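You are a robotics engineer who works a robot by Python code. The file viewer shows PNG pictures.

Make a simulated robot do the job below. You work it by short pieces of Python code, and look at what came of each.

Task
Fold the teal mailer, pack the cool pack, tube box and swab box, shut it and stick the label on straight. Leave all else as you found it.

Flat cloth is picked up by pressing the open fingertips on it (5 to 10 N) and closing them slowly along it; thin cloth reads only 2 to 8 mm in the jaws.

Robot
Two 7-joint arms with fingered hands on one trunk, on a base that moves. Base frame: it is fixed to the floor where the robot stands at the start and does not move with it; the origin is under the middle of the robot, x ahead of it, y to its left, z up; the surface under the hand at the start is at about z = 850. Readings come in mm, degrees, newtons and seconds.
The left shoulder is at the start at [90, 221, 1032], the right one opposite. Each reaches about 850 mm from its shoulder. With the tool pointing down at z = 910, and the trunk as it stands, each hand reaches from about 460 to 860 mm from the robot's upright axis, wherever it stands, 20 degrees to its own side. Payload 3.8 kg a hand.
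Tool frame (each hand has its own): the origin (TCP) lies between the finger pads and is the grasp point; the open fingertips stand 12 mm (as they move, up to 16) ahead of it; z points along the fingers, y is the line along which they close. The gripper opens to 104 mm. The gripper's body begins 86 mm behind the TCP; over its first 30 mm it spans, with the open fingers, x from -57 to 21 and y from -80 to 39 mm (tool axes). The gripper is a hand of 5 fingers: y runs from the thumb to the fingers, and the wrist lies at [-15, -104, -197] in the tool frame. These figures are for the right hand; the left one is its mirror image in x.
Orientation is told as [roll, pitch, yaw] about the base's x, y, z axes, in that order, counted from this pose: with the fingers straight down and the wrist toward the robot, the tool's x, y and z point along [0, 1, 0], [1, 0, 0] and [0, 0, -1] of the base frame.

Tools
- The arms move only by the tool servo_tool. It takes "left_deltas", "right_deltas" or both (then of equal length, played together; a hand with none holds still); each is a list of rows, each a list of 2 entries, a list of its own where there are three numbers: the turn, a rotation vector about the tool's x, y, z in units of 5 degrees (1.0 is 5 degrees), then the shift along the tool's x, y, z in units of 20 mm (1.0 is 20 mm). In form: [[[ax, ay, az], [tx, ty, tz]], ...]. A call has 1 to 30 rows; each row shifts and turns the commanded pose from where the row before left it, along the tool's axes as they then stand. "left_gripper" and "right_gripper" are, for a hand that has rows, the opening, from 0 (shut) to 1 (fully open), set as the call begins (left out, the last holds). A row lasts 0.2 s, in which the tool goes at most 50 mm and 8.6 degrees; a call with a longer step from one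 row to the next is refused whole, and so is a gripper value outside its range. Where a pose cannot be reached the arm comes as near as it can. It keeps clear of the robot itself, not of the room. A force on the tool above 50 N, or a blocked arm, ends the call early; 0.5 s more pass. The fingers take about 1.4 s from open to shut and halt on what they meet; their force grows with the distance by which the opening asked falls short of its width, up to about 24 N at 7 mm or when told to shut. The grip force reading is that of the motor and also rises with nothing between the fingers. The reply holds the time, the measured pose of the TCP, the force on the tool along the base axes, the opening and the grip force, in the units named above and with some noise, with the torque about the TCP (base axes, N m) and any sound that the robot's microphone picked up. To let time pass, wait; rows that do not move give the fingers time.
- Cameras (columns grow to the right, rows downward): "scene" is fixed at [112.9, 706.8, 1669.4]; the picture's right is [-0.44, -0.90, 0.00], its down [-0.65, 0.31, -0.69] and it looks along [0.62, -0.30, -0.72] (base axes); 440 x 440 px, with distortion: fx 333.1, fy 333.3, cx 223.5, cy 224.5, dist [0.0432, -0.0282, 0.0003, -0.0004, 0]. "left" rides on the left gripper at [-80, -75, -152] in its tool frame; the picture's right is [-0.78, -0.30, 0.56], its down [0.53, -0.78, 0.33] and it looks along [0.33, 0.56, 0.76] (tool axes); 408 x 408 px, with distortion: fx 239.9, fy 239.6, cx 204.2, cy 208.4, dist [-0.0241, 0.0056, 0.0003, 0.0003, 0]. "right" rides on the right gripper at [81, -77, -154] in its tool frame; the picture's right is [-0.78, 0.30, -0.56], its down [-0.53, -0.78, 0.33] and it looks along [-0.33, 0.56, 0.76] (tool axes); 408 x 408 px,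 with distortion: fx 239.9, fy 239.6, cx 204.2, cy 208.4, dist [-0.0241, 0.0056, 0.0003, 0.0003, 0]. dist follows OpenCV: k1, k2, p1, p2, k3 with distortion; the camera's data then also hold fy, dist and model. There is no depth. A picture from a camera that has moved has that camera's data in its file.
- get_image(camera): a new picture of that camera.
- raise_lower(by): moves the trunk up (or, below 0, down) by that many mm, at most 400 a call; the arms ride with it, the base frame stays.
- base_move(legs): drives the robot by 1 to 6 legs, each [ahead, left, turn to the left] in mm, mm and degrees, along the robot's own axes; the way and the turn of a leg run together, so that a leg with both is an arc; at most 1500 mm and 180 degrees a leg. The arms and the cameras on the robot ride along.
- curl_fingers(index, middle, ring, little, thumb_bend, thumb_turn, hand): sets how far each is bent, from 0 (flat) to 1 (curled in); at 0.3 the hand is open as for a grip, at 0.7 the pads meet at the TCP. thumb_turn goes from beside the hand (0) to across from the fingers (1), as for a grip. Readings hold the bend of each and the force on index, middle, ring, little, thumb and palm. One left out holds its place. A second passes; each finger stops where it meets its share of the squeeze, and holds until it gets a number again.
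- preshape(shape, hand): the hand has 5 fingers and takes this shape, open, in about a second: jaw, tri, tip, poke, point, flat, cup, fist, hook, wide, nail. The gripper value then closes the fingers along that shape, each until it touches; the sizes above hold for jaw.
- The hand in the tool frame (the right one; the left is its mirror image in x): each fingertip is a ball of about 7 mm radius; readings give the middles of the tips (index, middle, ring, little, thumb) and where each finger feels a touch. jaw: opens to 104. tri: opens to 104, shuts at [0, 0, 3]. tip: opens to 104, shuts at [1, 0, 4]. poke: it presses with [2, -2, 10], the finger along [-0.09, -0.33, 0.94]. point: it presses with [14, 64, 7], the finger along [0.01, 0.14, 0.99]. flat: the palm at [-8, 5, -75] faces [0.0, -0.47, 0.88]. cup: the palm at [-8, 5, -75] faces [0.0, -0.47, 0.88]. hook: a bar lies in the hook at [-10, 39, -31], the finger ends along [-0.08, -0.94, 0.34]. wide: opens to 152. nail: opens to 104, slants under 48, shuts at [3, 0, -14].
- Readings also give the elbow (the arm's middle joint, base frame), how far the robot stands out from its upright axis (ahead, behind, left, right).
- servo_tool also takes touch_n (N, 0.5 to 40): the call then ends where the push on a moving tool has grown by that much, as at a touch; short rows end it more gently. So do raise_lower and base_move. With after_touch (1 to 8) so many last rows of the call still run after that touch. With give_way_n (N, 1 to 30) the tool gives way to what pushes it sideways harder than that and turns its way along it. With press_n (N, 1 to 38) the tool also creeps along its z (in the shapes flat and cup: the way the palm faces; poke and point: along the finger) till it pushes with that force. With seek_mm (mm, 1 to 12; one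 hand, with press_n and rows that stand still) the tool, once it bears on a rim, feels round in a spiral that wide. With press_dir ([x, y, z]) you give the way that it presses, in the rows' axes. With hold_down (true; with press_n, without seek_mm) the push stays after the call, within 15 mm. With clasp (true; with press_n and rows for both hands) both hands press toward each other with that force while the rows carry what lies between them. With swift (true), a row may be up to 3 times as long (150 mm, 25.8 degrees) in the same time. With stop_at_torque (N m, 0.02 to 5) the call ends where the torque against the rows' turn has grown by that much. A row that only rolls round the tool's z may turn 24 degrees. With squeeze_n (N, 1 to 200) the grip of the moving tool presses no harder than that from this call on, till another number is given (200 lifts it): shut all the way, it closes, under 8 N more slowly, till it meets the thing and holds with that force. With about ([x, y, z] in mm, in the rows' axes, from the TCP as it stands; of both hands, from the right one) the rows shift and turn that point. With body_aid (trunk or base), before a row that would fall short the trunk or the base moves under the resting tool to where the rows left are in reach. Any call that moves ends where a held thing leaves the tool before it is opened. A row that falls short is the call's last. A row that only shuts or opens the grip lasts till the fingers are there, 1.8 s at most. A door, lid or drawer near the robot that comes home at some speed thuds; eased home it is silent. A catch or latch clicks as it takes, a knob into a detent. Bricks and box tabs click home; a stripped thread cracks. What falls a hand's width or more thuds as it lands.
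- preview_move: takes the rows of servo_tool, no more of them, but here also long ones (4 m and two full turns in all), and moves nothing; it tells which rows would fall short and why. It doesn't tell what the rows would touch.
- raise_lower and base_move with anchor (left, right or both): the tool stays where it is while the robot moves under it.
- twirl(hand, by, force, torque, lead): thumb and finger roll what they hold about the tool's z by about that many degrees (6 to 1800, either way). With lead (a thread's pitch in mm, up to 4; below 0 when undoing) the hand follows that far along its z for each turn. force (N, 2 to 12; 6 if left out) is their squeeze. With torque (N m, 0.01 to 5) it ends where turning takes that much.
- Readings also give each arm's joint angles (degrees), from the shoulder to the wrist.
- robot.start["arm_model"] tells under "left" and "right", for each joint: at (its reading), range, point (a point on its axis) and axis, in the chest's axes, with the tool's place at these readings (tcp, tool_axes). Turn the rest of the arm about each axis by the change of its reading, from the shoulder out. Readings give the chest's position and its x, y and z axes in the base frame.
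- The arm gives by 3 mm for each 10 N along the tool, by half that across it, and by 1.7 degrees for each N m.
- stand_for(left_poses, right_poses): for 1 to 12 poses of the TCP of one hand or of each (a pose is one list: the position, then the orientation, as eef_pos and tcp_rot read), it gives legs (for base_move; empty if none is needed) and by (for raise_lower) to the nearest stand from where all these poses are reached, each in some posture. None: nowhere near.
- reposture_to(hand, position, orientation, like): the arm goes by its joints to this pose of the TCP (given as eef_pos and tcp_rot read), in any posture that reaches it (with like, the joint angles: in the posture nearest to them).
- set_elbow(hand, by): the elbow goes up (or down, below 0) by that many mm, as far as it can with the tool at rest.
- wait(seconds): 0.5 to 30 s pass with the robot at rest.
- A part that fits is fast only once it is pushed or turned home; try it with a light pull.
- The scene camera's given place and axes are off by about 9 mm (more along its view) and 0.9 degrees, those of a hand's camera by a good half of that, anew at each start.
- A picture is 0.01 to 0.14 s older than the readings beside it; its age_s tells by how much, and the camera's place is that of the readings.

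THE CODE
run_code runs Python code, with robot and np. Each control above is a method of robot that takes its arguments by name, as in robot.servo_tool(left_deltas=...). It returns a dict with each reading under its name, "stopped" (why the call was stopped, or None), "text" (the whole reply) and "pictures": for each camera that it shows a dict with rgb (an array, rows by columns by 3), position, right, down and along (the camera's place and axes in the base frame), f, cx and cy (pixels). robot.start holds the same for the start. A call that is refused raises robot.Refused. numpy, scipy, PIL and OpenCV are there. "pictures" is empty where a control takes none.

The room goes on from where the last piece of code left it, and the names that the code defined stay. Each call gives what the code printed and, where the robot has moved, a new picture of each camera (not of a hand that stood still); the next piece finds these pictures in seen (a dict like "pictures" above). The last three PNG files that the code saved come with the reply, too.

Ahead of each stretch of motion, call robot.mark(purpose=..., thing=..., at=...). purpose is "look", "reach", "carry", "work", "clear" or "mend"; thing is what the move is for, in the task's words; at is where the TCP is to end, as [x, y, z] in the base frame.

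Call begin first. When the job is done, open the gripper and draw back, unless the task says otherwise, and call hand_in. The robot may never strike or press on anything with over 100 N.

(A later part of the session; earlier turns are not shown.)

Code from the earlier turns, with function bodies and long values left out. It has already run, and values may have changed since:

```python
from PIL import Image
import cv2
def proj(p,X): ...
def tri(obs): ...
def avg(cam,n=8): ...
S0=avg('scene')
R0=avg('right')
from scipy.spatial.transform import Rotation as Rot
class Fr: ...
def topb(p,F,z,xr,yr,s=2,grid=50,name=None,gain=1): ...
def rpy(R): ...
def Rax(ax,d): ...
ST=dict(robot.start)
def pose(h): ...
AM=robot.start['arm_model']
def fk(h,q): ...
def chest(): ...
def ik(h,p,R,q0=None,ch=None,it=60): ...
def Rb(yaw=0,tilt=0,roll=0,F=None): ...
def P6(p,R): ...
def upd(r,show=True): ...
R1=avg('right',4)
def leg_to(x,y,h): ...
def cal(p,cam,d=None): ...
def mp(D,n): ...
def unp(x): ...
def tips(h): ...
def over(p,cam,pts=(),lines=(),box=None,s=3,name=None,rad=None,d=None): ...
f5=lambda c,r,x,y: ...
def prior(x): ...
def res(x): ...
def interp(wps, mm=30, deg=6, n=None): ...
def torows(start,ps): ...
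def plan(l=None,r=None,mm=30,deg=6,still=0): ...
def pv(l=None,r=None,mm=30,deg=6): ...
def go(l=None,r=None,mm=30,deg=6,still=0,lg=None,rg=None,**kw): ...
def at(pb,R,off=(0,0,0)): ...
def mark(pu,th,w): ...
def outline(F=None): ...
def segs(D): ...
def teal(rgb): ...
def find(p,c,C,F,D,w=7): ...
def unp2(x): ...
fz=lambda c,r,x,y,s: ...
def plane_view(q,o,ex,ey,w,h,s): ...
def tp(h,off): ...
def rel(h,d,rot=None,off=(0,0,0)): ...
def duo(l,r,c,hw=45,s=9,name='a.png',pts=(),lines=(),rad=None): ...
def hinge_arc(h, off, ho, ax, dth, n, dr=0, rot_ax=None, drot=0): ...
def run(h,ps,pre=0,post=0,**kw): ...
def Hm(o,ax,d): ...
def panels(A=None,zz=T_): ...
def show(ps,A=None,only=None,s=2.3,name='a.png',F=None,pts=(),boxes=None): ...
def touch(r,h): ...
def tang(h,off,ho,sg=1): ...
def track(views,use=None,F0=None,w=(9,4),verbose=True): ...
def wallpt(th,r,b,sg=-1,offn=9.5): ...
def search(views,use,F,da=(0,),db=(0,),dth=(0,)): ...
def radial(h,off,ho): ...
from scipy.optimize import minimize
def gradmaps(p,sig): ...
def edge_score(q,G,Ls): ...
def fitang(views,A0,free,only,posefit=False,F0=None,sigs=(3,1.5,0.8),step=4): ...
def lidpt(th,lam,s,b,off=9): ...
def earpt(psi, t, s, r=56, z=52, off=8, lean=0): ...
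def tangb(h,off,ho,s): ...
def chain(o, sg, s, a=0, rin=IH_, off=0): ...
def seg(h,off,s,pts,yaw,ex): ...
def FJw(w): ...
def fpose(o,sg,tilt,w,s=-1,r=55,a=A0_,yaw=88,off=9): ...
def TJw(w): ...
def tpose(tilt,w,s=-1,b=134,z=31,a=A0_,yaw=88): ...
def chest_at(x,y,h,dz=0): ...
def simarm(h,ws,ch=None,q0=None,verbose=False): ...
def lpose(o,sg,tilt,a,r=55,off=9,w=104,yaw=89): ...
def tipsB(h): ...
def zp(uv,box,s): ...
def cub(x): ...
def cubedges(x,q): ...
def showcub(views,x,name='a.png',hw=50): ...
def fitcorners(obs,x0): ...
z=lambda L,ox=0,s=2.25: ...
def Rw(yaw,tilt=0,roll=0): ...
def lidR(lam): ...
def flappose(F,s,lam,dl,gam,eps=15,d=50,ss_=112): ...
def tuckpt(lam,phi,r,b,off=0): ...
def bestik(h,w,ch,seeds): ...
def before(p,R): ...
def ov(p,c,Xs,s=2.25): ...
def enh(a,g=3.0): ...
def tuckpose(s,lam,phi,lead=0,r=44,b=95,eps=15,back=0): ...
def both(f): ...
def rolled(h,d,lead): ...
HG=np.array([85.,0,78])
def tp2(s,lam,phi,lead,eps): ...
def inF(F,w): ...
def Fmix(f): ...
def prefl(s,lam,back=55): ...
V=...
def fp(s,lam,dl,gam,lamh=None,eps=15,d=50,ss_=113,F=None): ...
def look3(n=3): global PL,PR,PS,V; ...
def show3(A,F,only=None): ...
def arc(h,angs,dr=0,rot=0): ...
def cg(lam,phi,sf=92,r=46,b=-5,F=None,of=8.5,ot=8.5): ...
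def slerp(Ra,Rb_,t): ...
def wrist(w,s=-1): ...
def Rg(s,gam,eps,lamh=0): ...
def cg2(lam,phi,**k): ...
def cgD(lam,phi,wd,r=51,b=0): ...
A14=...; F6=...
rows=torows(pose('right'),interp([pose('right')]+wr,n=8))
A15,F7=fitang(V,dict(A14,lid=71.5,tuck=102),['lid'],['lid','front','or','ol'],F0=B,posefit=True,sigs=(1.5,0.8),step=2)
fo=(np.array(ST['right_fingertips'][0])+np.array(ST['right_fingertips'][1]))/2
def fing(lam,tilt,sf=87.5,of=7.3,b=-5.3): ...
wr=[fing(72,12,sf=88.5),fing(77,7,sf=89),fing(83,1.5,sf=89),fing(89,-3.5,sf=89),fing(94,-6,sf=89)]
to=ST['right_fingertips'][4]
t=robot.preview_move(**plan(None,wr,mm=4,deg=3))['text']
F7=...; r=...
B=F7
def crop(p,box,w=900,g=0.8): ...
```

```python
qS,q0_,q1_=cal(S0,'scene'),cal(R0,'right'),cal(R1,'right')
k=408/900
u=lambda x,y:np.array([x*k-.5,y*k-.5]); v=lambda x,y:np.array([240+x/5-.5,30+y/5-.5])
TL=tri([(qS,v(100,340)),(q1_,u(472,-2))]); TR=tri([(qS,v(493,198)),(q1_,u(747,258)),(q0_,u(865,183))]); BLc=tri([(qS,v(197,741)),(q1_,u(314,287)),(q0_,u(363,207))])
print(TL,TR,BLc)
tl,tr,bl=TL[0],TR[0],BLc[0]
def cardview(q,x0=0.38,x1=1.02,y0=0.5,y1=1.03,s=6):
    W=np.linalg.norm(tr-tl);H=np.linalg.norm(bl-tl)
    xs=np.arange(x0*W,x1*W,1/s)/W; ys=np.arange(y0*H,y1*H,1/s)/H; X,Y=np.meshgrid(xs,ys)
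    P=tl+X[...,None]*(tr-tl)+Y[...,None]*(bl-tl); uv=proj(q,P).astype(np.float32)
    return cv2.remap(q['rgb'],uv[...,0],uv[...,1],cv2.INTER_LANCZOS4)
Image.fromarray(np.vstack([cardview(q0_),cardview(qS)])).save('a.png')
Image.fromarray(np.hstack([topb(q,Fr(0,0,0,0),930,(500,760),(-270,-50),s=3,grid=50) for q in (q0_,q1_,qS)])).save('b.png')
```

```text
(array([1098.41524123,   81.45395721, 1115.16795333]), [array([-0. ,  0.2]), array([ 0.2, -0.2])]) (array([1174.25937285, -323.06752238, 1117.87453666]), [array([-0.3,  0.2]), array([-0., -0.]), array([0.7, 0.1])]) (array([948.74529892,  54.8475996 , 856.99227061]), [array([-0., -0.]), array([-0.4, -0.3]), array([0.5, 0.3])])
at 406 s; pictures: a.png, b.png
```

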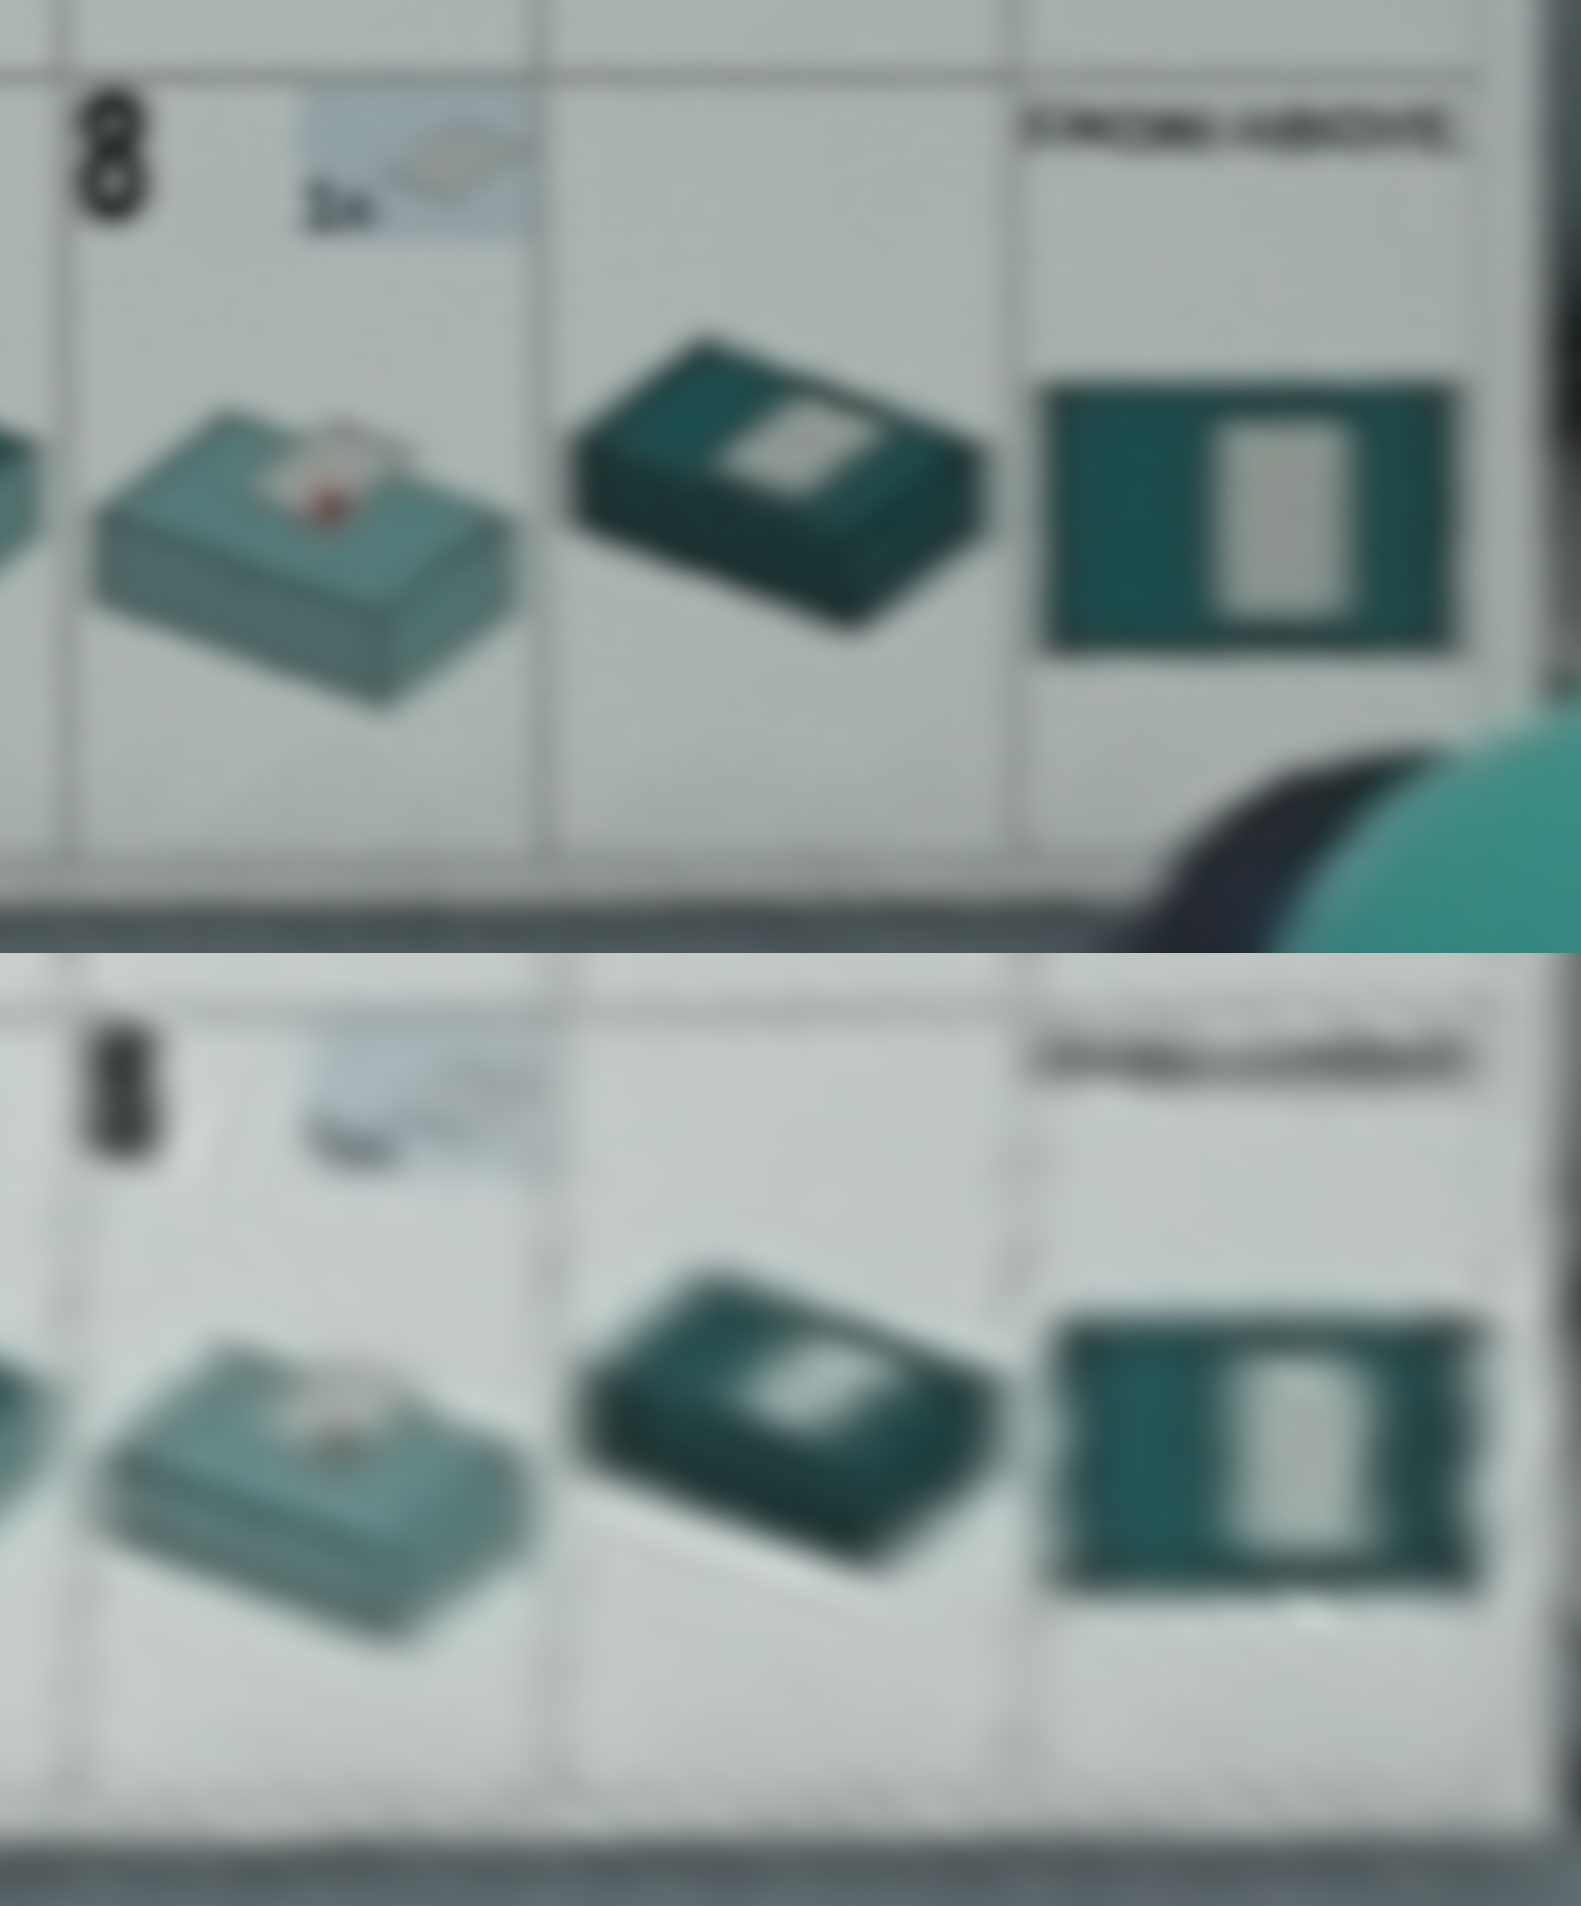

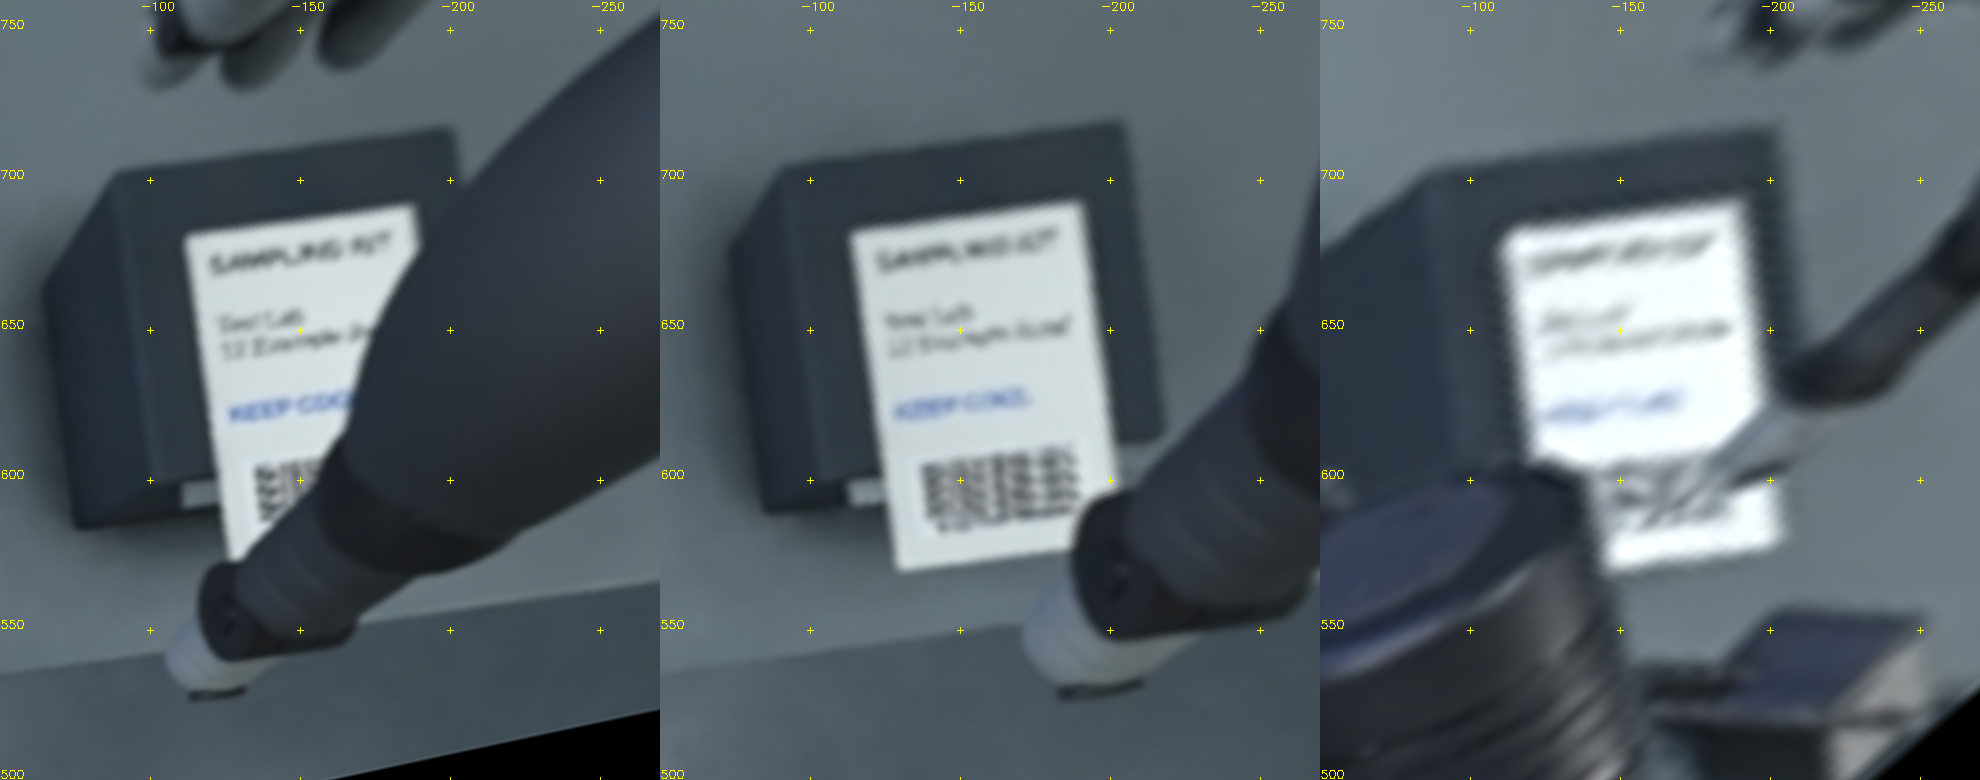

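```python
LB=Fr(575,-166,8,930)   # label frame: origin at middle of the free edge, a along the label
def lp(a,b,z,tilt,yaw=0): return (LB.w([a,b,z]),Rw(LB.th+yaw,tilt))
print(ST['right_joint angles'])
w_up=[rel('right',[-4,-15,45]),(B.w([-75,-150,185]),Rb(-12,18)),(np.array([610,90,1040.]),Rw(-12,34)),lp(-40,65,75,52,-10),lp(-48,8,25,70,-2),lp(-30,0,9,76),lp(13,0,0,78)]
ps=interp([pose('right')]+w_up,mm=45,deg=8); print(len(ps))
print(simarm('right',ps,verbose=True))
print(robot.preview_move(right_deltas=torows(pose('right'),ps))['text'][:600])
```

```text
[75.9, 37.3, -75.5, 118.4, 44.0, -89.9, 73.6]
19
[ 79.  39. -72. 121.  50. -93.  72.] 0.0 elb [-250. -333.  266.] wr [-146.  -29.  336.]
[ 79.  47. -70. 128.  46. -94.  74.] 0.0 elb [-274. -364.  273.] wr [-173.  -58.  343.]
[ 79.  56. -69. 136.  42. -93.  77.] 0.0 elb [-307. -394.  281.] wr [-200.  -89.  343.]
[ 78.  65. -68. 142.  37. -91.  79.] 0.0 elb [-346. -420.  291.] wr [-225. -118.  342.]
[ 69.  69. -58. 143.  37. -92.  76.] 20.8 elb [-370. -431.  285.] wr [-227. -140.  348.]
[ 45.  67. -30. 143.  36. -97.  66.] 47.1 elb [-391. -430.  246.] wr [-227. -166.  357.]
[  22.   56.   -1.  143.   33. -103.   50.] 70.4 elb [-416. -406.  178.] wr [-233. -208.  367.]
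[  6.  46.  25. 143.  40. -99.  33.] 88.7 elb [-461. -381.  132.] wr [-258. -278.  370.]
[  11.   14.   49.  143.   43. -103.   -5.] 96.9 elb [-443. -256.   52.] wr [-325. -364.  339.]
[  33.   -8.   78.  143.   45. -113.  -41.] 88.1 elb [-345. -155.   67.] wr [-404. -401.  278.]
[  38.  -10.   93.  143.   54. -114.  -52.] 62.6 elb [-328. -146.   77.] wr [-453. -402.  243.]
[  39.   -8.  101.  143.   59. -114.  -56.] 32.8 elb [-328. -154.   77.] wr [-485. -399.  231.]
[  38.   -6.  106.  143.   62. -113.  -58.] 0.8 elb [-331. -162.   75.] wr [-507. -395.  227.]
[  35.    1.  110.  133.   69. -114.  -59.] 0.0 elb [-351. -202.   67.] wr [-537. -435.  207.]
[  32.    7.  113.  122.   75. -114.  -62.] 0.1 elb [-368. -229.   64.] wr [-559. -473.  176.]
[  31.   11.  116.  110.   80. -114.  -68.] 0.1 elb [-378. -245.   65.] wr [-567. -507.  129.]
[  28.   14.  117.   96.   85. -114.  -74.] 0.1 elb [-395. -264.   65.] wr [-571. -542.   82.]
[  28.   17.  117.   84.   88. -114.  -81.] 0.1 elb [-397. -275.   69.] wr [-550. -565.   35.]
[  31.   15.  114.   81.   86. -111.  -86.] 0.0 elb [-380. -269.   73.] wr [-505. -568.   19.]
[(0, 21, 6), (0, 15, 4), (0, 8, 4), (0, 2, 4), (21, 1, 4), (47, 1, 4), (70, 1, 4), (89, 1, 4), (97, 1, 4), (88, 1, 4), (63, 1, 4), (33, 1, 4), (1, 1, 4), (0, 1, 6), (0, 1, 6), (0, 1, 6), (0, 1, 6), (0, 1, 6), (0, 3, 6)]
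right hand would fall short: row 5, 6, 7, 8, 9, 10, 11, 12, 13, 14, 15, 16, 17, 18 (row 5: joint 4 at its end (1 is at the shoulder); short by 33.0 mm and 4.0 degrees; another posture of the arm reaches the last pose; with body_aid the robot looks for a place from which the rows are in reach)
right fingertips at the last pose, as now bent (base frame): [[599.0, -157.0, 969.0], [601.0, -174.0, 969.0], [599.0, -190.0, 970.0], [589.0, -207.0, 975.0], [581.0, -165.0, 886.0]]
at 406 s; pictures: scene
```

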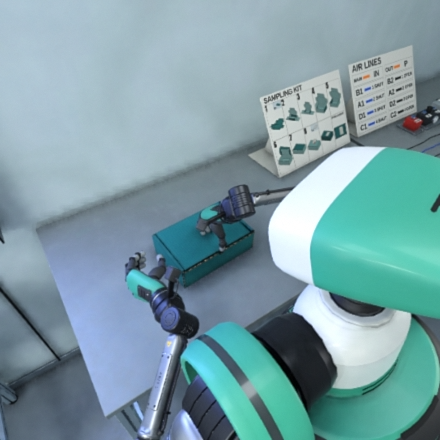

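```python
rgR=np.array(AM['right']['range'])
def evalstand(x,y,h,dz=0,verbose=False):
    ch=chest_at(x,y,h,dz)
    pick=lp(13,0,0,76); place=at([-45,-20,112],Rb(0,68)); press=at([35,-20,86],Rb(-55,20))
    seeds=[[0,30,0,100,60,-60,0],[20,20,50,100,90,-60,-60],[30,10,-30,100,-60,-50,120],[-20,30,20,90,0,40,60],[40,20,-40,90,100,30,-20]]
    a=bestik('right',pick,ch,seeds); b=bestik('right',place,ch,seeds); c=bestik('left',press,ch,[[40,20,0,80,60,-40,0],[30,40,-30,100,90,-60,-50],[50,30,-30,60,90,-30,40]])
    print((x,y,h,dz),a[0],np.round(a[1]).astype(int),b[0],np.round(b[1]).astype(int),c[0],np.round(c[1]).astype(int))
for st in [(130,260,10),(160,280,0),(180,300,-10),(200,330,-20),(234,405,-25),(150,200,10),(170,220,0),(120,300,0)]:
    evalstand(*st)
```

```text
(130, 260, 10, 0) (0, 33, 1) [-33  19  38 104  -3  42  43] (0, 29, 2) [ 33   6 -57  88 103  54 -88] (0, 46, 2) [ 63  24 -44  64  80 -51 -37]
(160, 280, 0, 0) (0, 38, 1) [-27  25  29 102  -6  42  45] (0, 24, 2) [ 31   2 -62  88 100  50 -88] (0, 56, 4) [ 46  38 -30  88  71 -53 -24]
(180, 300, -10, 0) (0, 46, 4) [-17  31  19  97  -8  42  48] (0, 20, 2) [ 30  -2 -66  88  98  45 -88] (0, 40, 4) [ 24  40  -6 103  62 -59 -19]
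(200, 330, -20, 0) (0, 55, 4) [ -4  36   6  89 -10  45  52] (0, 19, 2) [ 27  -4 -70  89  97  39 -87] (0, 27, 4) [  4  45  11 117  60 -57 -11]
(234, 405, -25, 0) (0, 60, 6) [  8  41   0  73 -10  55  57] (0, 30, 2) [ 23   7 -68 102  99  33 -88] (0, 15, 4) [ -2  42   9 128  46 -59   3]
(150, 200, 10, 0) (0, 29, 1) [-36  10  34 114  -6  39  38] (0, 19, 2) [ 35  -4 -60  78  99  57 -88] (0, 52, 2) [ 60  30 -39  67  84 -55 -43]
(170, 220, 0, 0) (0, 32, 4) [-30  18  26 111  -8  38  41] (0, 14, 2) [ 33  -9 -65  77  97  53 -87] (0, 56, 4) [ 42  44 -25  87  79 -55 -32]
(120, 300, 0, 0) (0, 47, 1) [-19  29  27  94  -6  41  47] (0, 25, 2) [ 35   3 -59  84 101  46 -85] (0, 58, 2) [ 58  36 -43  76  76 -48 -26]
at 406 s; pictures: none, as the robot has not moved
```

```python
w=[rel('right',[0,-4,30]),at([-30,-45,165],Rb(-3,8))]
mark('clear','teal mailer',w[-1])
r=go(None,w,mm=22,deg=6,rg=0.42)
lg_=leg_to(160,290,-1); print(lg_)
mark('reach','label',lp(13,0,0,76))
r=upd(robot.base_move(legs=[lg_],anchor='left'))
print(ST['robot x, y, heading'],ST['right_joint angles'],ST['left_joint angles'],ST['right_eef_pos'],ST['right_tcp_rot'],ST['chest position'])
```

```text
  | right joints allow a turn about the tool's z of: [100.0, -230.0]
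l t407.7 B [-40.7 187.2 147.8] rpy [-72.6  -2.3  48.9] F [ 0.  -0.7 -0.8] w 28.6 ff [0.0, 0.0, 0.0, 0.0, 0.0, 0.1] elb z 960.5
r t407.7 B [-30.7 -44.1 165.4] rpy [ 0.3 -8.3 -3. ] F [ 0.9 -0.1 -0.2] w 43.4 ff [0.0, 0.0, 0.1, 0.1, 0.0, 0.0] elb z 1123.0
  err right [-0.7  0.9  0.4] 0.4
[-83.18699917162483, -108.43783255352898, -11.4]
l t410.9 B [-40.7 191.2 148.4] rpy [-72.6  -2.1  49. ] F [-0.5  0.8 -0.9] w 28.6 ff [0.0, 0.1, 0.0, 0.1, 0.0, 0.0] elb z 1035.3
r t410.9 B [-156.9 -231.2  165.7] rpy [  0.3  -8.1 -14.2] F [-1.2  0.1  0.2] w 44.8 ff [0.0, 0.0, 0.0, 0.0, 0.0, 0.1] elb z 1131.9
[161.7, 295.1, -0.7] [80.7, 45.6, -71.5, 126.0, 41.4, -91.0, 73.9] [-27.4, 55.7, 16.7, 132.3, -10.0, -40.1, 145.6] [645.6, 194.9, 1015.7] [0.3, -8.1, -1.8] [161.7, 289.9, 1183.1]
at 411 s; pictures: scene, right, left
```

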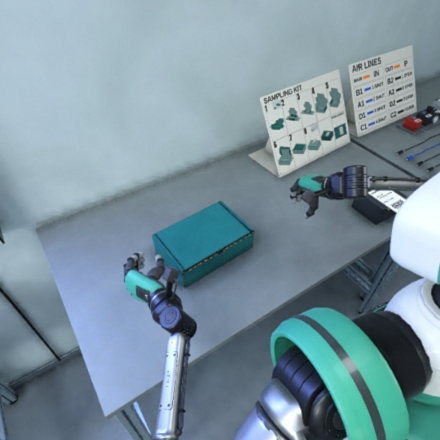

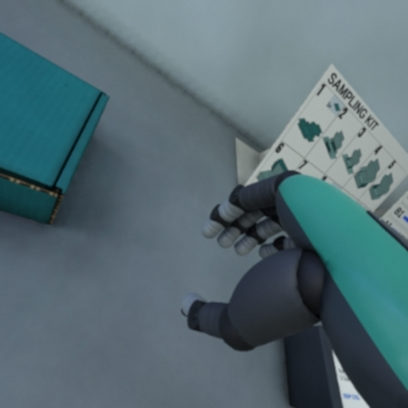

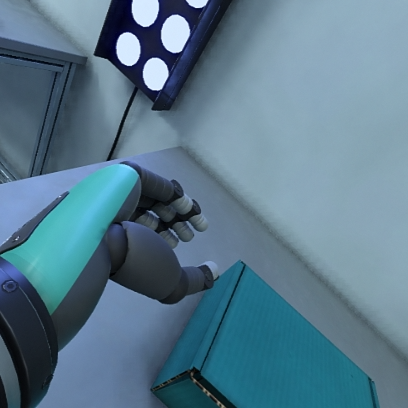

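```python
S10=avg('scene',8)
Image.fromarray(crop(S10,(330,150,430,250),800)).save('a.png')
```

```text
at 411 s; pictures: a.png
```

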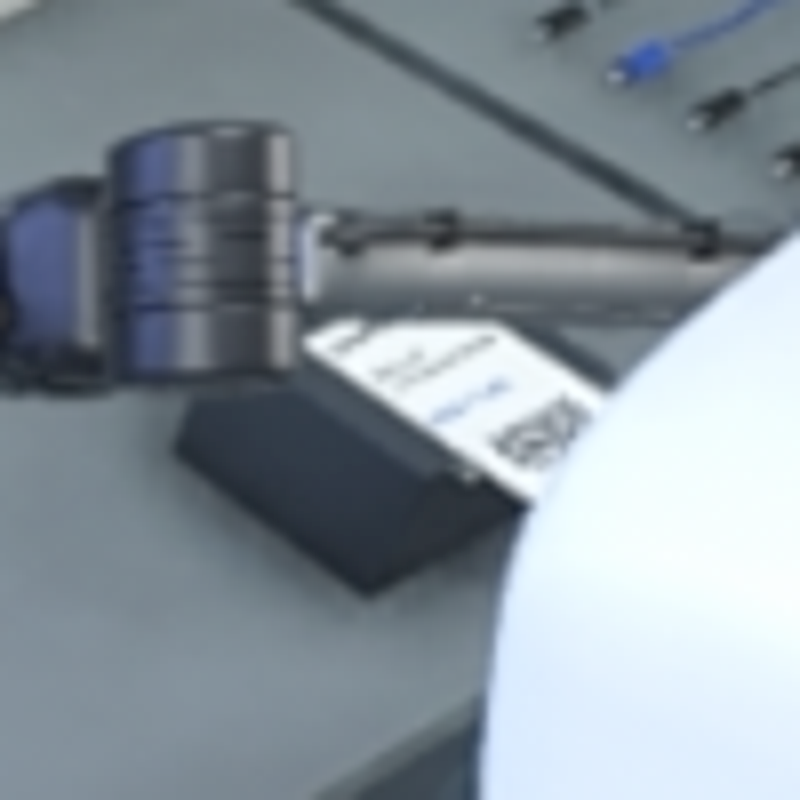

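```python
def fkw(h,q):
    cp,cR=chest(); P_,R_,pts,_=fk(h,np.asarray(q,float)); return (cR@P_+cp,cR@R_)
qa=np.array(ST['right_joint angles'],float)
wpre=lp(-38,4,22,68)
qb,e,_=ik('right',*wpre,q0=[-25,28,25,105,-6,36,45]); print(np.round(qb),e)
for t_ in np.linspace(0,1,9):
    w=fkw('right',qa+(qb-qa)*t_); print(np.round(qa+(qb-qa)*t_),np.round(w[0]),np.round(rpy(w[1])))
cands={'A':[(np.array([700,90,1025.]),Rw(-14,20)),(np.array([690,-40,1030.]),Rw(-18,36)),(np.array([610,-130,1015.]),Rw(-8,50)),lp(-36,12,55,60,-5),wpre,lp(-20,0,6,75),lp(13,0,0,76)]}
for k_,ws in cands.items():
    ps=interp([pose('right')]+ws,mm=35,deg=6); print(len(ps)); print(simarm('right',ps,verbose=True))
    print(robot.preview_move(right_deltas=torows(pose('right'),ps))['text'][:400])
```

```text
[-43.  28.  38. 112.  -3.  36.  51.] 0.004427787273086945
[ 81.  46. -72. 126.  41. -91.  74.] [ 645.  195. 1015.] [ 0. -8. -2.]
[ 65.  43. -58. 124.  36. -75.  71.] [ 669.  247. 1026.] [ 17. -14.   2.]
[ 50.  41. -44. 123.  30. -59.  68.] [ 696.  258. 1046.] [ 32. -21.   0.]
[ 34.  39. -30. 121.  25. -43.  65.] [ 724.  225. 1058.] [ 45. -29.  -8.]
[ 19.  37. -17. 119.  19. -27.  63.] [ 740.  156. 1052.] [ 54. -37. -19.]
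[  3.  35.  -3. 117.  13. -11.  60.] [ 731.   66. 1027.] [ 59. -45. -30.]
[-12.  33.  11. 116.   8.   4.  57.] [691. -27. 995.] [ 56. -54. -36.]
[-28.  30.  25. 114.   2.  20.  54.] [ 623. -108.  967.] [ 39. -64. -27.]
[-43.  28.  38. 112.  -3.  36.  51.] [ 537. -167.  952.] [ -0. -68.   8.]
17
[ 80.  50. -72. 126.  38. -89.  75.] 0.0 elb [-467. -505.  280.] wr [-288. -235.  341.]
[ 80.  53. -72. 126.  34. -88.  75.] 0.0 elb [-483. -514.  282.] wr [-286. -256.  335.]
[ 79.  57. -72. 125.  30. -86.  77.] 0.0 elb [-498. -522.  283.] wr [-283. -276.  328.]
[ 78.  62. -72. 127.  26. -83.  78.] 0.0 elb [-522. -532.  285.] wr [-292. -299.  318.]
[ 76.  69. -72. 130.  21. -78.  80.] 0.0 elb [-555. -543.  290.] wr [-309. -324.  307.]
[ 74.  75. -73. 131.  16. -73.  83.] 0.0 elb [-588. -549.  298.] wr [-326. -350.  294.]
[ 71.  81. -74. 132.  10. -68.  86.] 0.0 elb [-618. -552.  306.] wr [-341. -376.  281.]
[ 68.  91. -76. 135.   1. -59.  93.] 0.1 elb [-662. -550.  324.] wr [-374. -402.  264.]
[ 66. 100. -79. 137. -12. -50. 104.] 0.0 elb [-704. -540.  346.] wr [-410. -430.  245.]
[ 65. 108. -85. 137. -30. -43. 119.] 0.0 elb [-737. -526.  364.] wr [-446. -458.  226.]
[ 67. 114. -93. 135. -52. -40. 137.] 0.0 elb [-763. -512.  373.] wr [-481. -484.  205.]
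[  68.  118. -102.  132.  -76.  -42.  156.] 0.0 elb [-780. -501.  376.] wr [-518. -505.  177.]
[  66.  119. -107.  127.  -94.  -50.  171.] 0.0 elb [-785. -497.  381.] wr [-552. -527.  150.]
[ 28. 112. -85. 121. -90. -74. 171.] 7.7 elb [-711. -528.  404.] wr [-561. -536.  112.]
[  5. 106. -68. 114. -90. -86. 171.] 12.8 elb [-674. -543.  381.] wr [-559. -546.   72.]
[-18.  99. -45. 106. -90. -91. 171.] 12.2 elb [-657. -550.  345.] wr [-541. -552.   37.]
[-42.  96. -16. 102. -90. -87. 171.] 11.7 elb [-652. -551.  323.] wr [-507. -555.   27.]
[(0, 17, 4), (0, 17, 4), (0, 18, 4), (0, 17, 4), (0, 14, 4), (0, 12, 4), (0, 11, 4), (0, 8, 4), (0, 6, 4), (0, 6, 4), (0, 8, 4), (0, 11, 4), (0, 1, 7), (8, 1, 7), (13, 1, 7), (12, 1, 7), (12, 1, 7)]
every row is in reach
right fingertips at the last pose, as now bent (base frame): [[599.0, -156.0, 958.0], [602.0, -173.0, 958.0], [600.0, -190.0, 960.0], [591.0, -207.0, 964.0], [584.0, -165.0, 901.0]]
at 411 s; pictures: scene
```

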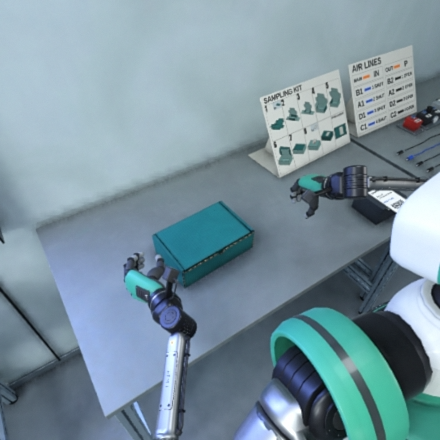

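```python
wsA=cands['A']
carD=[lp(5,0,25,66),(np.array([640,-70,1050.]),Rw(0,48)),(np.array([690,130,1070.]),Rw(5,40)),at([-40,-110,185],Rb(0,50)),at([-40,-20,140],Rb(0,60)),at([-45,-20,112],Rb(0,68))]
carU=[lp(5,0,25,72),(np.array([650,-70,1000.]),Rw(0,76)),(np.array([700,130,1010.]),Rw(5,76)),at([-45,-110,160],Rb(0,72)),at([-45,-20,135],Rb(0,68)),at([-45,-20,112],Rb(0,68))]
for nm,car in(('down',carD),('up',carU)):
    ps=interp([pose('right')]+wsA+car,n=30,mm=35,deg=6)
    print(nm,robot.preview_move(right_deltas=torows(pose('right'),ps))['text'][:350])
# joint-like path
wsJ=[(np.array([690,170,1035.]),Rw(-8,20,20)),(np.array([715,70,1035.]),Rw(-22,38,38)),(np.array([680,-50,1015.]),Rw(-24,52,38)),(np.array([600,-135,1000.]),Rw(-10,61,18)),lp(-36,6,45,65,-2),wpre,lp(-20,0,6,75),lp(13,0,0,76)]
ps=interp([pose('right')]+wsJ,mm=35,deg=7); print(len(ps)); print(simarm('right',ps,verbose=True))
for nm,car in(('down',carD),('up',carU)):
    ps=interp([pose('right')]+wsJ+car,n=30,mm=35,deg=6)
    print(nm,robot.preview_move(right_deltas=torows(pose('right'),ps))['text'][:350])
```

```text
down every row is in reach
right fingertips at the last pose, as now bent (base frame): [[723.0, 435.0, 986.0], [727.0, 418.0, 986.0], [727.0, 402.0, 989.0], [720.0, 384.0, 994.0], [701.0, 423.0, 932.0]]
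up right hand would fall short: row 25 (row 25: the arm would meet the robot's body; short by 30.0 mm and 1.0 degrees; another posture of the arm reaches the last pose; with body_aid the robot looks for a place from which the rows are in reach)
right fingertips at the last pose, as now bent (base frame): [[723.0, 435.0, 986.0], [727.0, 418.0, 987.0], 
19
[ 78.  50. -70. 127.  39. -84.  76.] 0.0 elb [-471. -506.  275.] wr [-292. -237.  340.]
[ 76.  54. -68. 128.  36. -76.  79.] 0.0 elb [-491. -516.  272.] wr [-295. -259.  332.]
[ 73.  58. -67. 128.  32. -68.  82.] 0.0 elb [-510. -524.  269.] wr [-297. -279.  322.]
[ 69.  64. -66. 130.  26. -60.  88.] 0.0 elb [-539. -535.  269.] wr [-306. -305.  304.]
[ 64.  70. -65. 131.  16. -52.  95.] 0.1 elb [-571. -543.  272.] wr [-318. -332.  282.]
[ 58.  75. -63. 130.   3. -45. 107.] 0.1 elb [-596. -547.  276.] wr [-327. -358.  259.]
[ 52.  78. -62. 128. -13. -40. 121.] 0.2 elb [-616. -549.  280.] wr [-335. -383.  235.]
[ 47.  84. -61. 128. -26. -37. 133.] 0.1 elb [-640. -550.  297.] wr [-353. -408.  218.]
[ 44.  89. -62. 127. -41. -37. 147.] 0.1 elb [-658. -550.  314.] wr [-371. -434.  201.]
[ 41.  93. -64. 125. -55. -40. 159.] 0.1 elb [-671. -548.  328.] wr [-388. -461.  184.]
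[ 40.  97. -67. 123. -65. -43. 168.] 0.1 elb [-682. -546.  343.] wr [-409. -484.  170.]
[ 51. 101. -81. 124. -73. -45. 171.] 0.2 elb [-703. -540.  352.] wr [-436. -499.  163.]
[ 112.  113. -134.  124.  -89.  -31.  171.] 0.5 elb [-768. -509.  283.] wr [-464. -514.  156.]
[  92.  113. -121.  124.  -90.  -40.  171.] 7.1 elb [-771. -511.  321.] wr [-490. -522.  150.]
[  62.  111. -103.  124.  -90.  -56.  171.] 10.8 elb [-752. -519.  367.] wr [-519. -526.  134.]
[ 34. 111. -87. 122. -90. -71. 171.] 10.8 elb [-719. -527.  400.] wr [-551. -535.  117.]
[  7. 106. -69. 114. -90. -85. 171.] 13.0 elb [-676. -542.  385.] wr [-561. -545.   76.]
[-19.  99. -44. 106. -90. -91. 171.] 12.3 elb [-657. -550.  345.] wr [-540. -552.   36.]
[-42.  96. -16. 102. -90. -87. 171.] 11.7 elb [-652. -551.  323.] wr [-507. -555.   27.]
[(0, 16, 4), (0, 15, 4), (0, 15, 4), (0, 14, 4), (0, 13, 4), (0, 14, 4), (0, 15, 4), (0, 15, 4), (0, 16, 4), (0, 12, 7), (0, 3, 7), (0, 1, 7), (0, 1, 7), (7, 1, 7), (11, 1, 7), (11, 1, 7), (13, 1, 7), (12, 1, 7), (12, 1, 7)]
down every row is in reach
right fingertips at the last pose, as now bent (base frame): [[723.0, 434.0, 987.0], [727.0, 418.0, 987.0], [727.0, 402.0, 989.0], [720.0, 384.0, 995.0], [701.0, 423.0, 933.0]]
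up right hand would fall short: row 25 (row 25: the arm would meet the robot's body; short by 11.0 mm and 0.0 degrees; another posture of the arm reaches the last pose; with body_aid the robot looks for a place from which the rows are in reach)
right fingertips at the last pose, as now bent (base frame): [[723.0, 435.0, 987.0], [727.0, 418.0, 987.0],
at 411 s; pictures: scene
```

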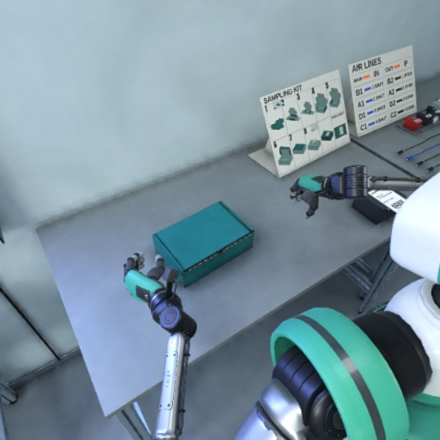

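```python
PRn=avg('right',1)
def camat(w,p0=PRn,h='right'):
    p,R=pose(h); T=w[1]@R.T; q=dict(p0)
    q['position']=w[0]+T@(p0['position']-p)
    for k_ in('right','down','along'): q[k_]=T@p0[k_]
    return q
LBL=np.array([[0,38.5,0],[115,38.5,0],[115,-38.5,0],[0,-38.5,0],[0,38.5,0]],float)
ims=[]
for w in [wsA[2],wsA[3],wpre]:
    ims.append(over(camat(w),'right',lines=[LB.w(LBL)],s=1.5))
Image.fromarray(np.hstack(ims)).save('a.png')
```

```text
at 411 s; pictures: a.png
```

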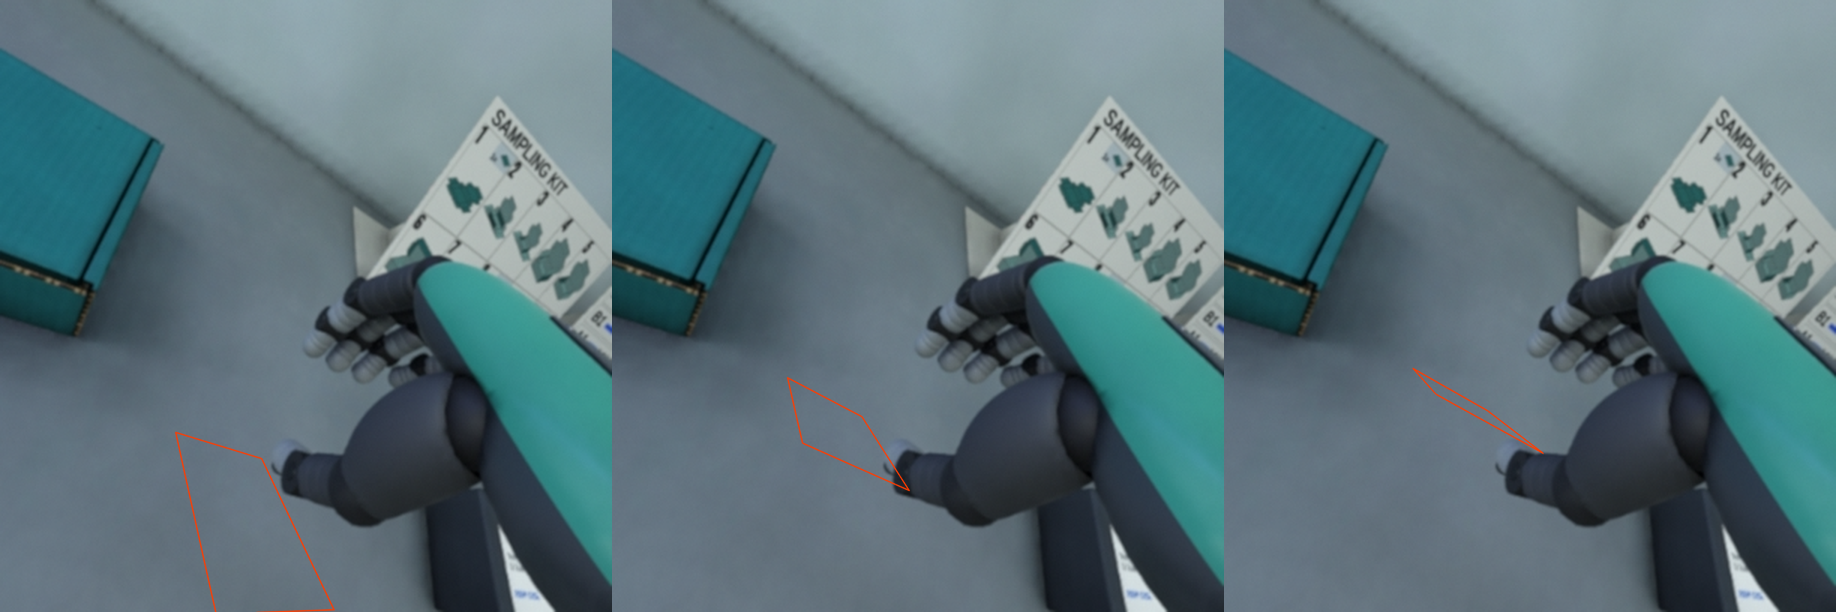

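```python
ws=wsA[:4]
t=robot.preview_move(**plan(None,ws,mm=32,deg=6))['text']; print(t[:60])
if 'every row' in t:
    mark('reach','label',lp(13,0,0,76))
    r=go(None,ws,mm=32,deg=6,rg=0.34)
    print(ST['right_joint angles'],ST['right_elbow'])
    RL1=avg('right',5); SL1=avg('scene',6)
    Image.fromarray(np.hstack([over(RL1,'right',lines=[LB.w(LBL)],box=(60,180,260,380),s=4.5),over(SL1,'scene',lines=[LB.w(LBL)],box=(330,150,430,250),s=9)])).save('a.png')
```

```text
every row is in reach
right fingertips at the last pose, as 
  | right joints allow a turn about the tool's z of: [0.0, -150.0]
l t414.9 B [-39.9 190.7 148.2] rpy [-72.6  -2.2  49. ] F [ 0.1 -0.2 -0.2] w 28.6 ff [0.0, 0.0, 0.0, 0.0, 0.0, 0.0] elb z 1035.3
r t414.9 B [-333.5 -555.1  137. ] rpy [ -0.6 -60.1  -9.1] F [-0.7  0.9  0.1] w 36.1 ff [0.1, 0.1, 0.0, 0.0, 0.1, 0.0] elb z 1266.2
  err right [ 4.6 -1.3  2. ] 0.4
[40.4, 117.2, -90.6, 125.9, -89.8, -63.1, 172.2] [136.6, -203.1, 1266.2]
at 415 s; pictures: scene, right, a.png
```

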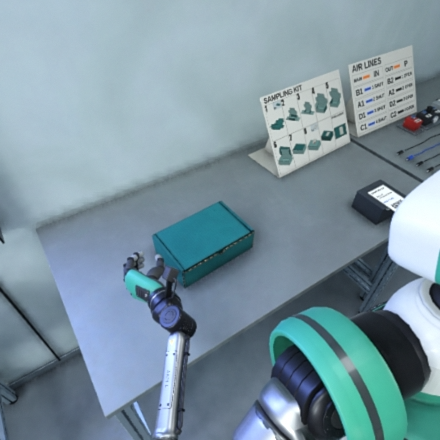

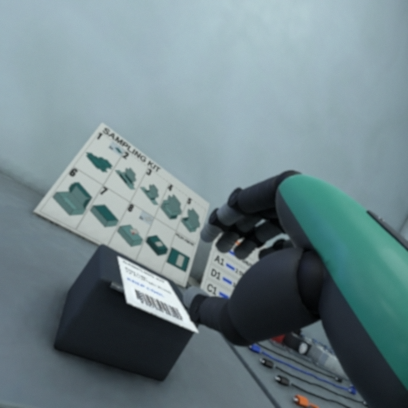

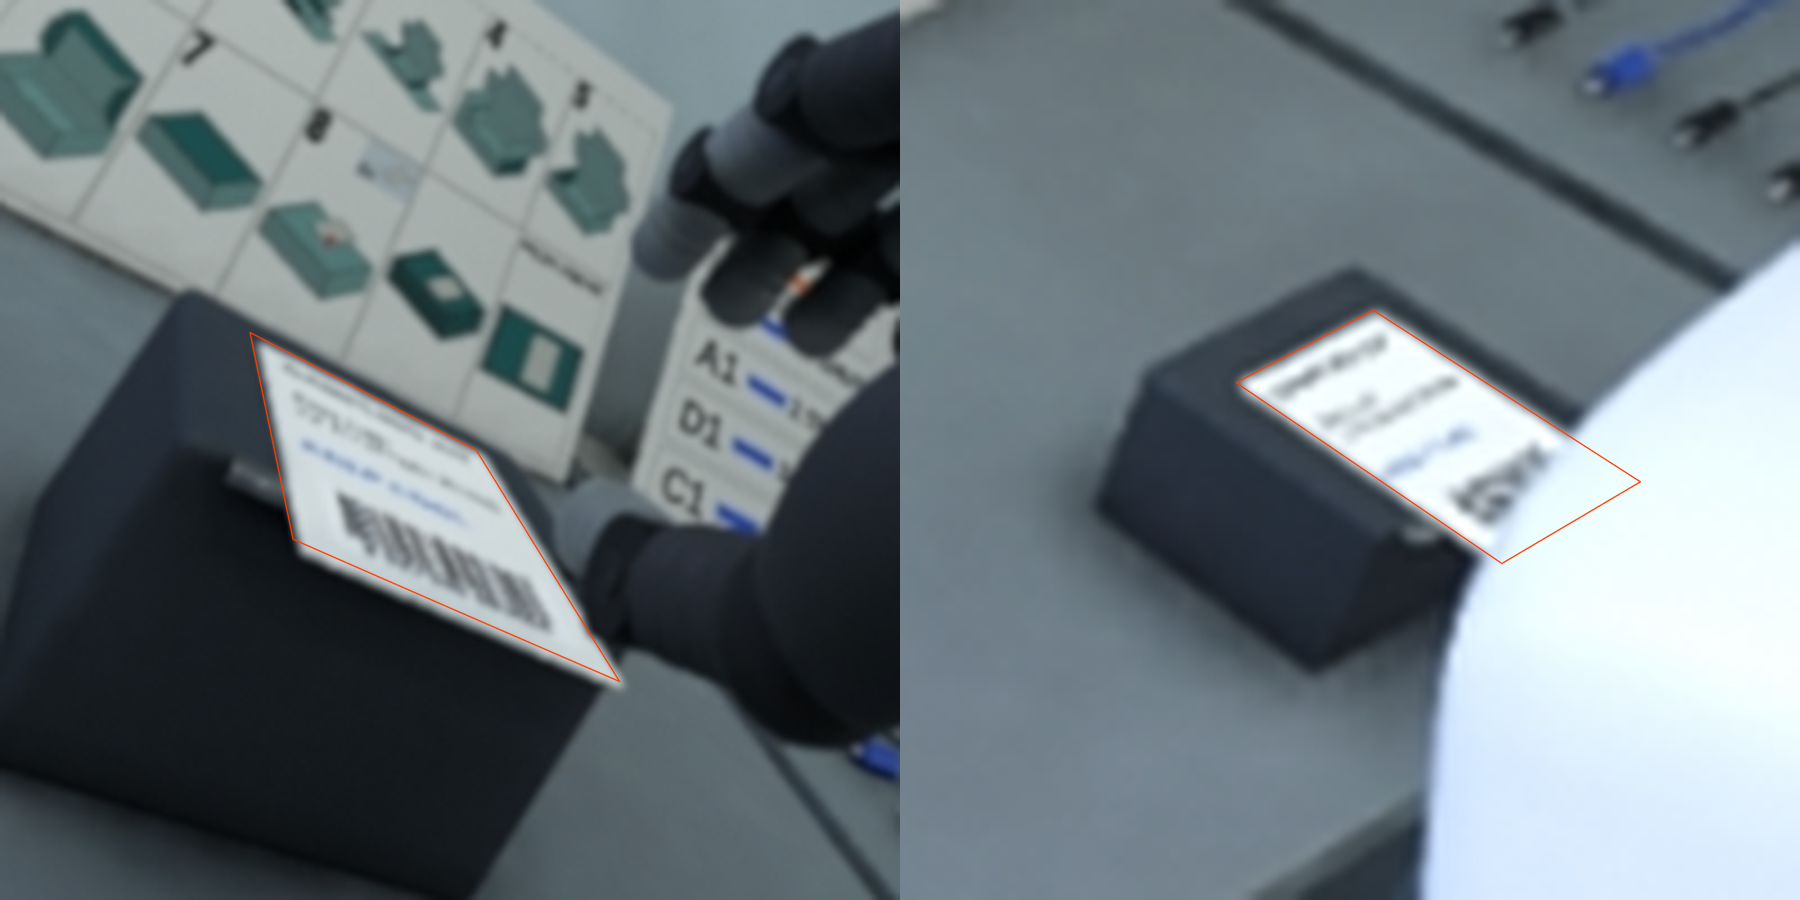

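```python
from scipy.optimize import least_squares
def ik2(h,w,q0,mg=0.5):
    rg=np.array(AM[h]['range'],float)
    def res(q):
        p,R=fkw(h,q); return np.r_[p-w[0],np.degrees(Rot.from_matrix(w[1].T@R).as_rotvec())*2,(q-q0)*0.002]
    q0=np.clip(np.array(q0,float),rg[:,0]+mg+.01,rg[:,1]-mg-.01)
    s=least_squares(res,q0,bounds=(rg[:,0]+mg,rg[:,1]-mg)); e=res(s.x); return s.x,e[:3],e[3:6]/2
qc=np.array(ST['right_joint angles'],float)
# refit label
qR=cal(RL1,'right'); uu=lambda x,y:np.array([60+(x+.5)/4.5-.5,180+(y+.5)/4.5-.5])
obsR=[uu(301,553),uu(256,342),uu(478,452),uu(624,689)]
q1=cal(R1,'right'); qS2=cal(SL1,'scene')
G=[gradmaps(p_,1.0) for p_ in (RL1,R1,SL1)]; qs=[qR,q1,qS2]
def lab(x): 
    F=Fr(x[0],x[1],x[3]/2,x[2]); return F,F.w(np.array([[0,x[5],0],[x[4],x[5],0],[x[4],-x[5],0],[0,-x[5],0],[0,x[5],0]]))
x0=np.array([575,-166,928.5,16,114,38.5])
f=lambda x:-sum(edge_score(q,g,[lab(x)[1]]) for q,g in zip(qs,G))
x=minimize(f,x0,method='Nelder-Mead',options=dict(initial_simplex=np.vstack([x0,x0+np.eye(6)*1.5]),xatol=.05,fatol=.005)).x; print(np.round(x,1))
LB=lab(x)[0]; LLEN,LHW=x[4],x[5]
for tilt in (60,66,72,78,84):
    for yaw in (0,-8):
        q,ep,er=ik2('right',lp(13,0,0,tilt,yaw),qc); print(tilt,yaw,np.round(q),np.round(ep,1),np.round(er,1))
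```

```text
[ 574.8 -168.7  928.9   15.7  115.7   40. ]
60 0 [ 28. 102. -79. 112. -90. -64. 171.] [ 0.1  1.4 -0.2] [ 0.  -3.  -0.3]
60 -8 [ 41. 102. -91. 115. -84. -63. 166.] [-0. -0.  0.] [ 0.  0. -0.]
66 0 [ 12.  99. -66. 108. -90. -74. 171.] [-0.   1.5 -0.1] [ 0.  -3.  -0.6]
66 -8 [ 40.  98. -92. 111. -86. -71. 166.] [-0.  0.  0.] [ 0.  0. -0.]
72 0 [-15.  97. -41. 104. -90. -82. 171.] [-0.1  1.6 -0. ] [ 0.1 -3.  -0.9]
72 -8 [ 39.  94. -93. 107. -88. -79. 167.] [-0.  0.  0.] [0. 0. 0.]
78 0 [  92.   90. -146.   99.  -95.  -85.  171.] [-0.1  1.8 -0.1] [-0.  -3.3 -1.1]
78 -8 [ 38.  90. -93. 103. -89. -86. 167.] [-0.  0.  0.] [ 0. -0.  0.]
84 0 [  87.   82. -146.   95.  -90.  -96.  171.] [-0.3  2.   0.2] [ 0.3 -3.2 -1.6]
84 -8 [ 37.  85. -92.  98. -91. -92. 168.] [-0.  0.  0.] [ 0. -0.  0.]
at 415 s; pictures: none, as the robot has not moved
```

```python
ws=[lp(-27,3,21,70,-8),lp(-14,0,3,79,-9),lp(12,0,0,82,-9)]
t=robot.preview_move(**plan(None,ws,mm=12,deg=4))['text']; print(t[:60])
if 'every row' in t:
    r=go(None,ws,mm=12,deg=4)
    print(ST['right_joint angles'],ST['right_elbow'],np.round(LB.l(pose('right')[0]),1),np.round([LB.l(t_) for t_ in tips('right')],1))
    RL2=avg('right',4)
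    LBL=np.array([[0,39,0],[115,39,0],[115,-39,0],[0,-39,0],[0,39,0]],float)
    over(RL2,'right',lines=[LB.w(LBL)],box=(80,130,300,350),s=4.5,name='a.png')
```

```text
every row is in reach
right fingertips at the last pose, as 
  | right joints allow a turn about the tool's z of: [10.0, -200.0]
l t417.0 B [-40.3 192.2 147.1] rpy [-72.6  -2.1  49. ] F [-0.3 -0.3  0.5] w 28.6 ff [0.0, 0.0, 0.1, 0.1, 0.0, 0.0] elb z 1035.3
r t417.0 B [-293.5 -572.4   76.3] rpy [  0.3 -82.  -13.6] F [0.2 0.2 0. ] w 36.1 ff [0.0, 0.0, 0.0, 0.0, 0.0, 0.1] elb z 1137.4
  err right [-1.6 -0.3 -2.6] 0.2
[41.1, 86.4, -97.0, 99.5, -89.6, -91.2, 166.9] [218.8, -219.6, 1137.4] [10.5 -0.4 -2.6] [[ 18.1   4.7  22. ]
 [ 15.7 -12.7  20.1]
 [ 10.2 -27.5  22.5]
 [ -3.8 -41.9  26.6]
 [  9.7  -0.1 -29.6]]
at 417 s; pictures: scene, right, a.png
```

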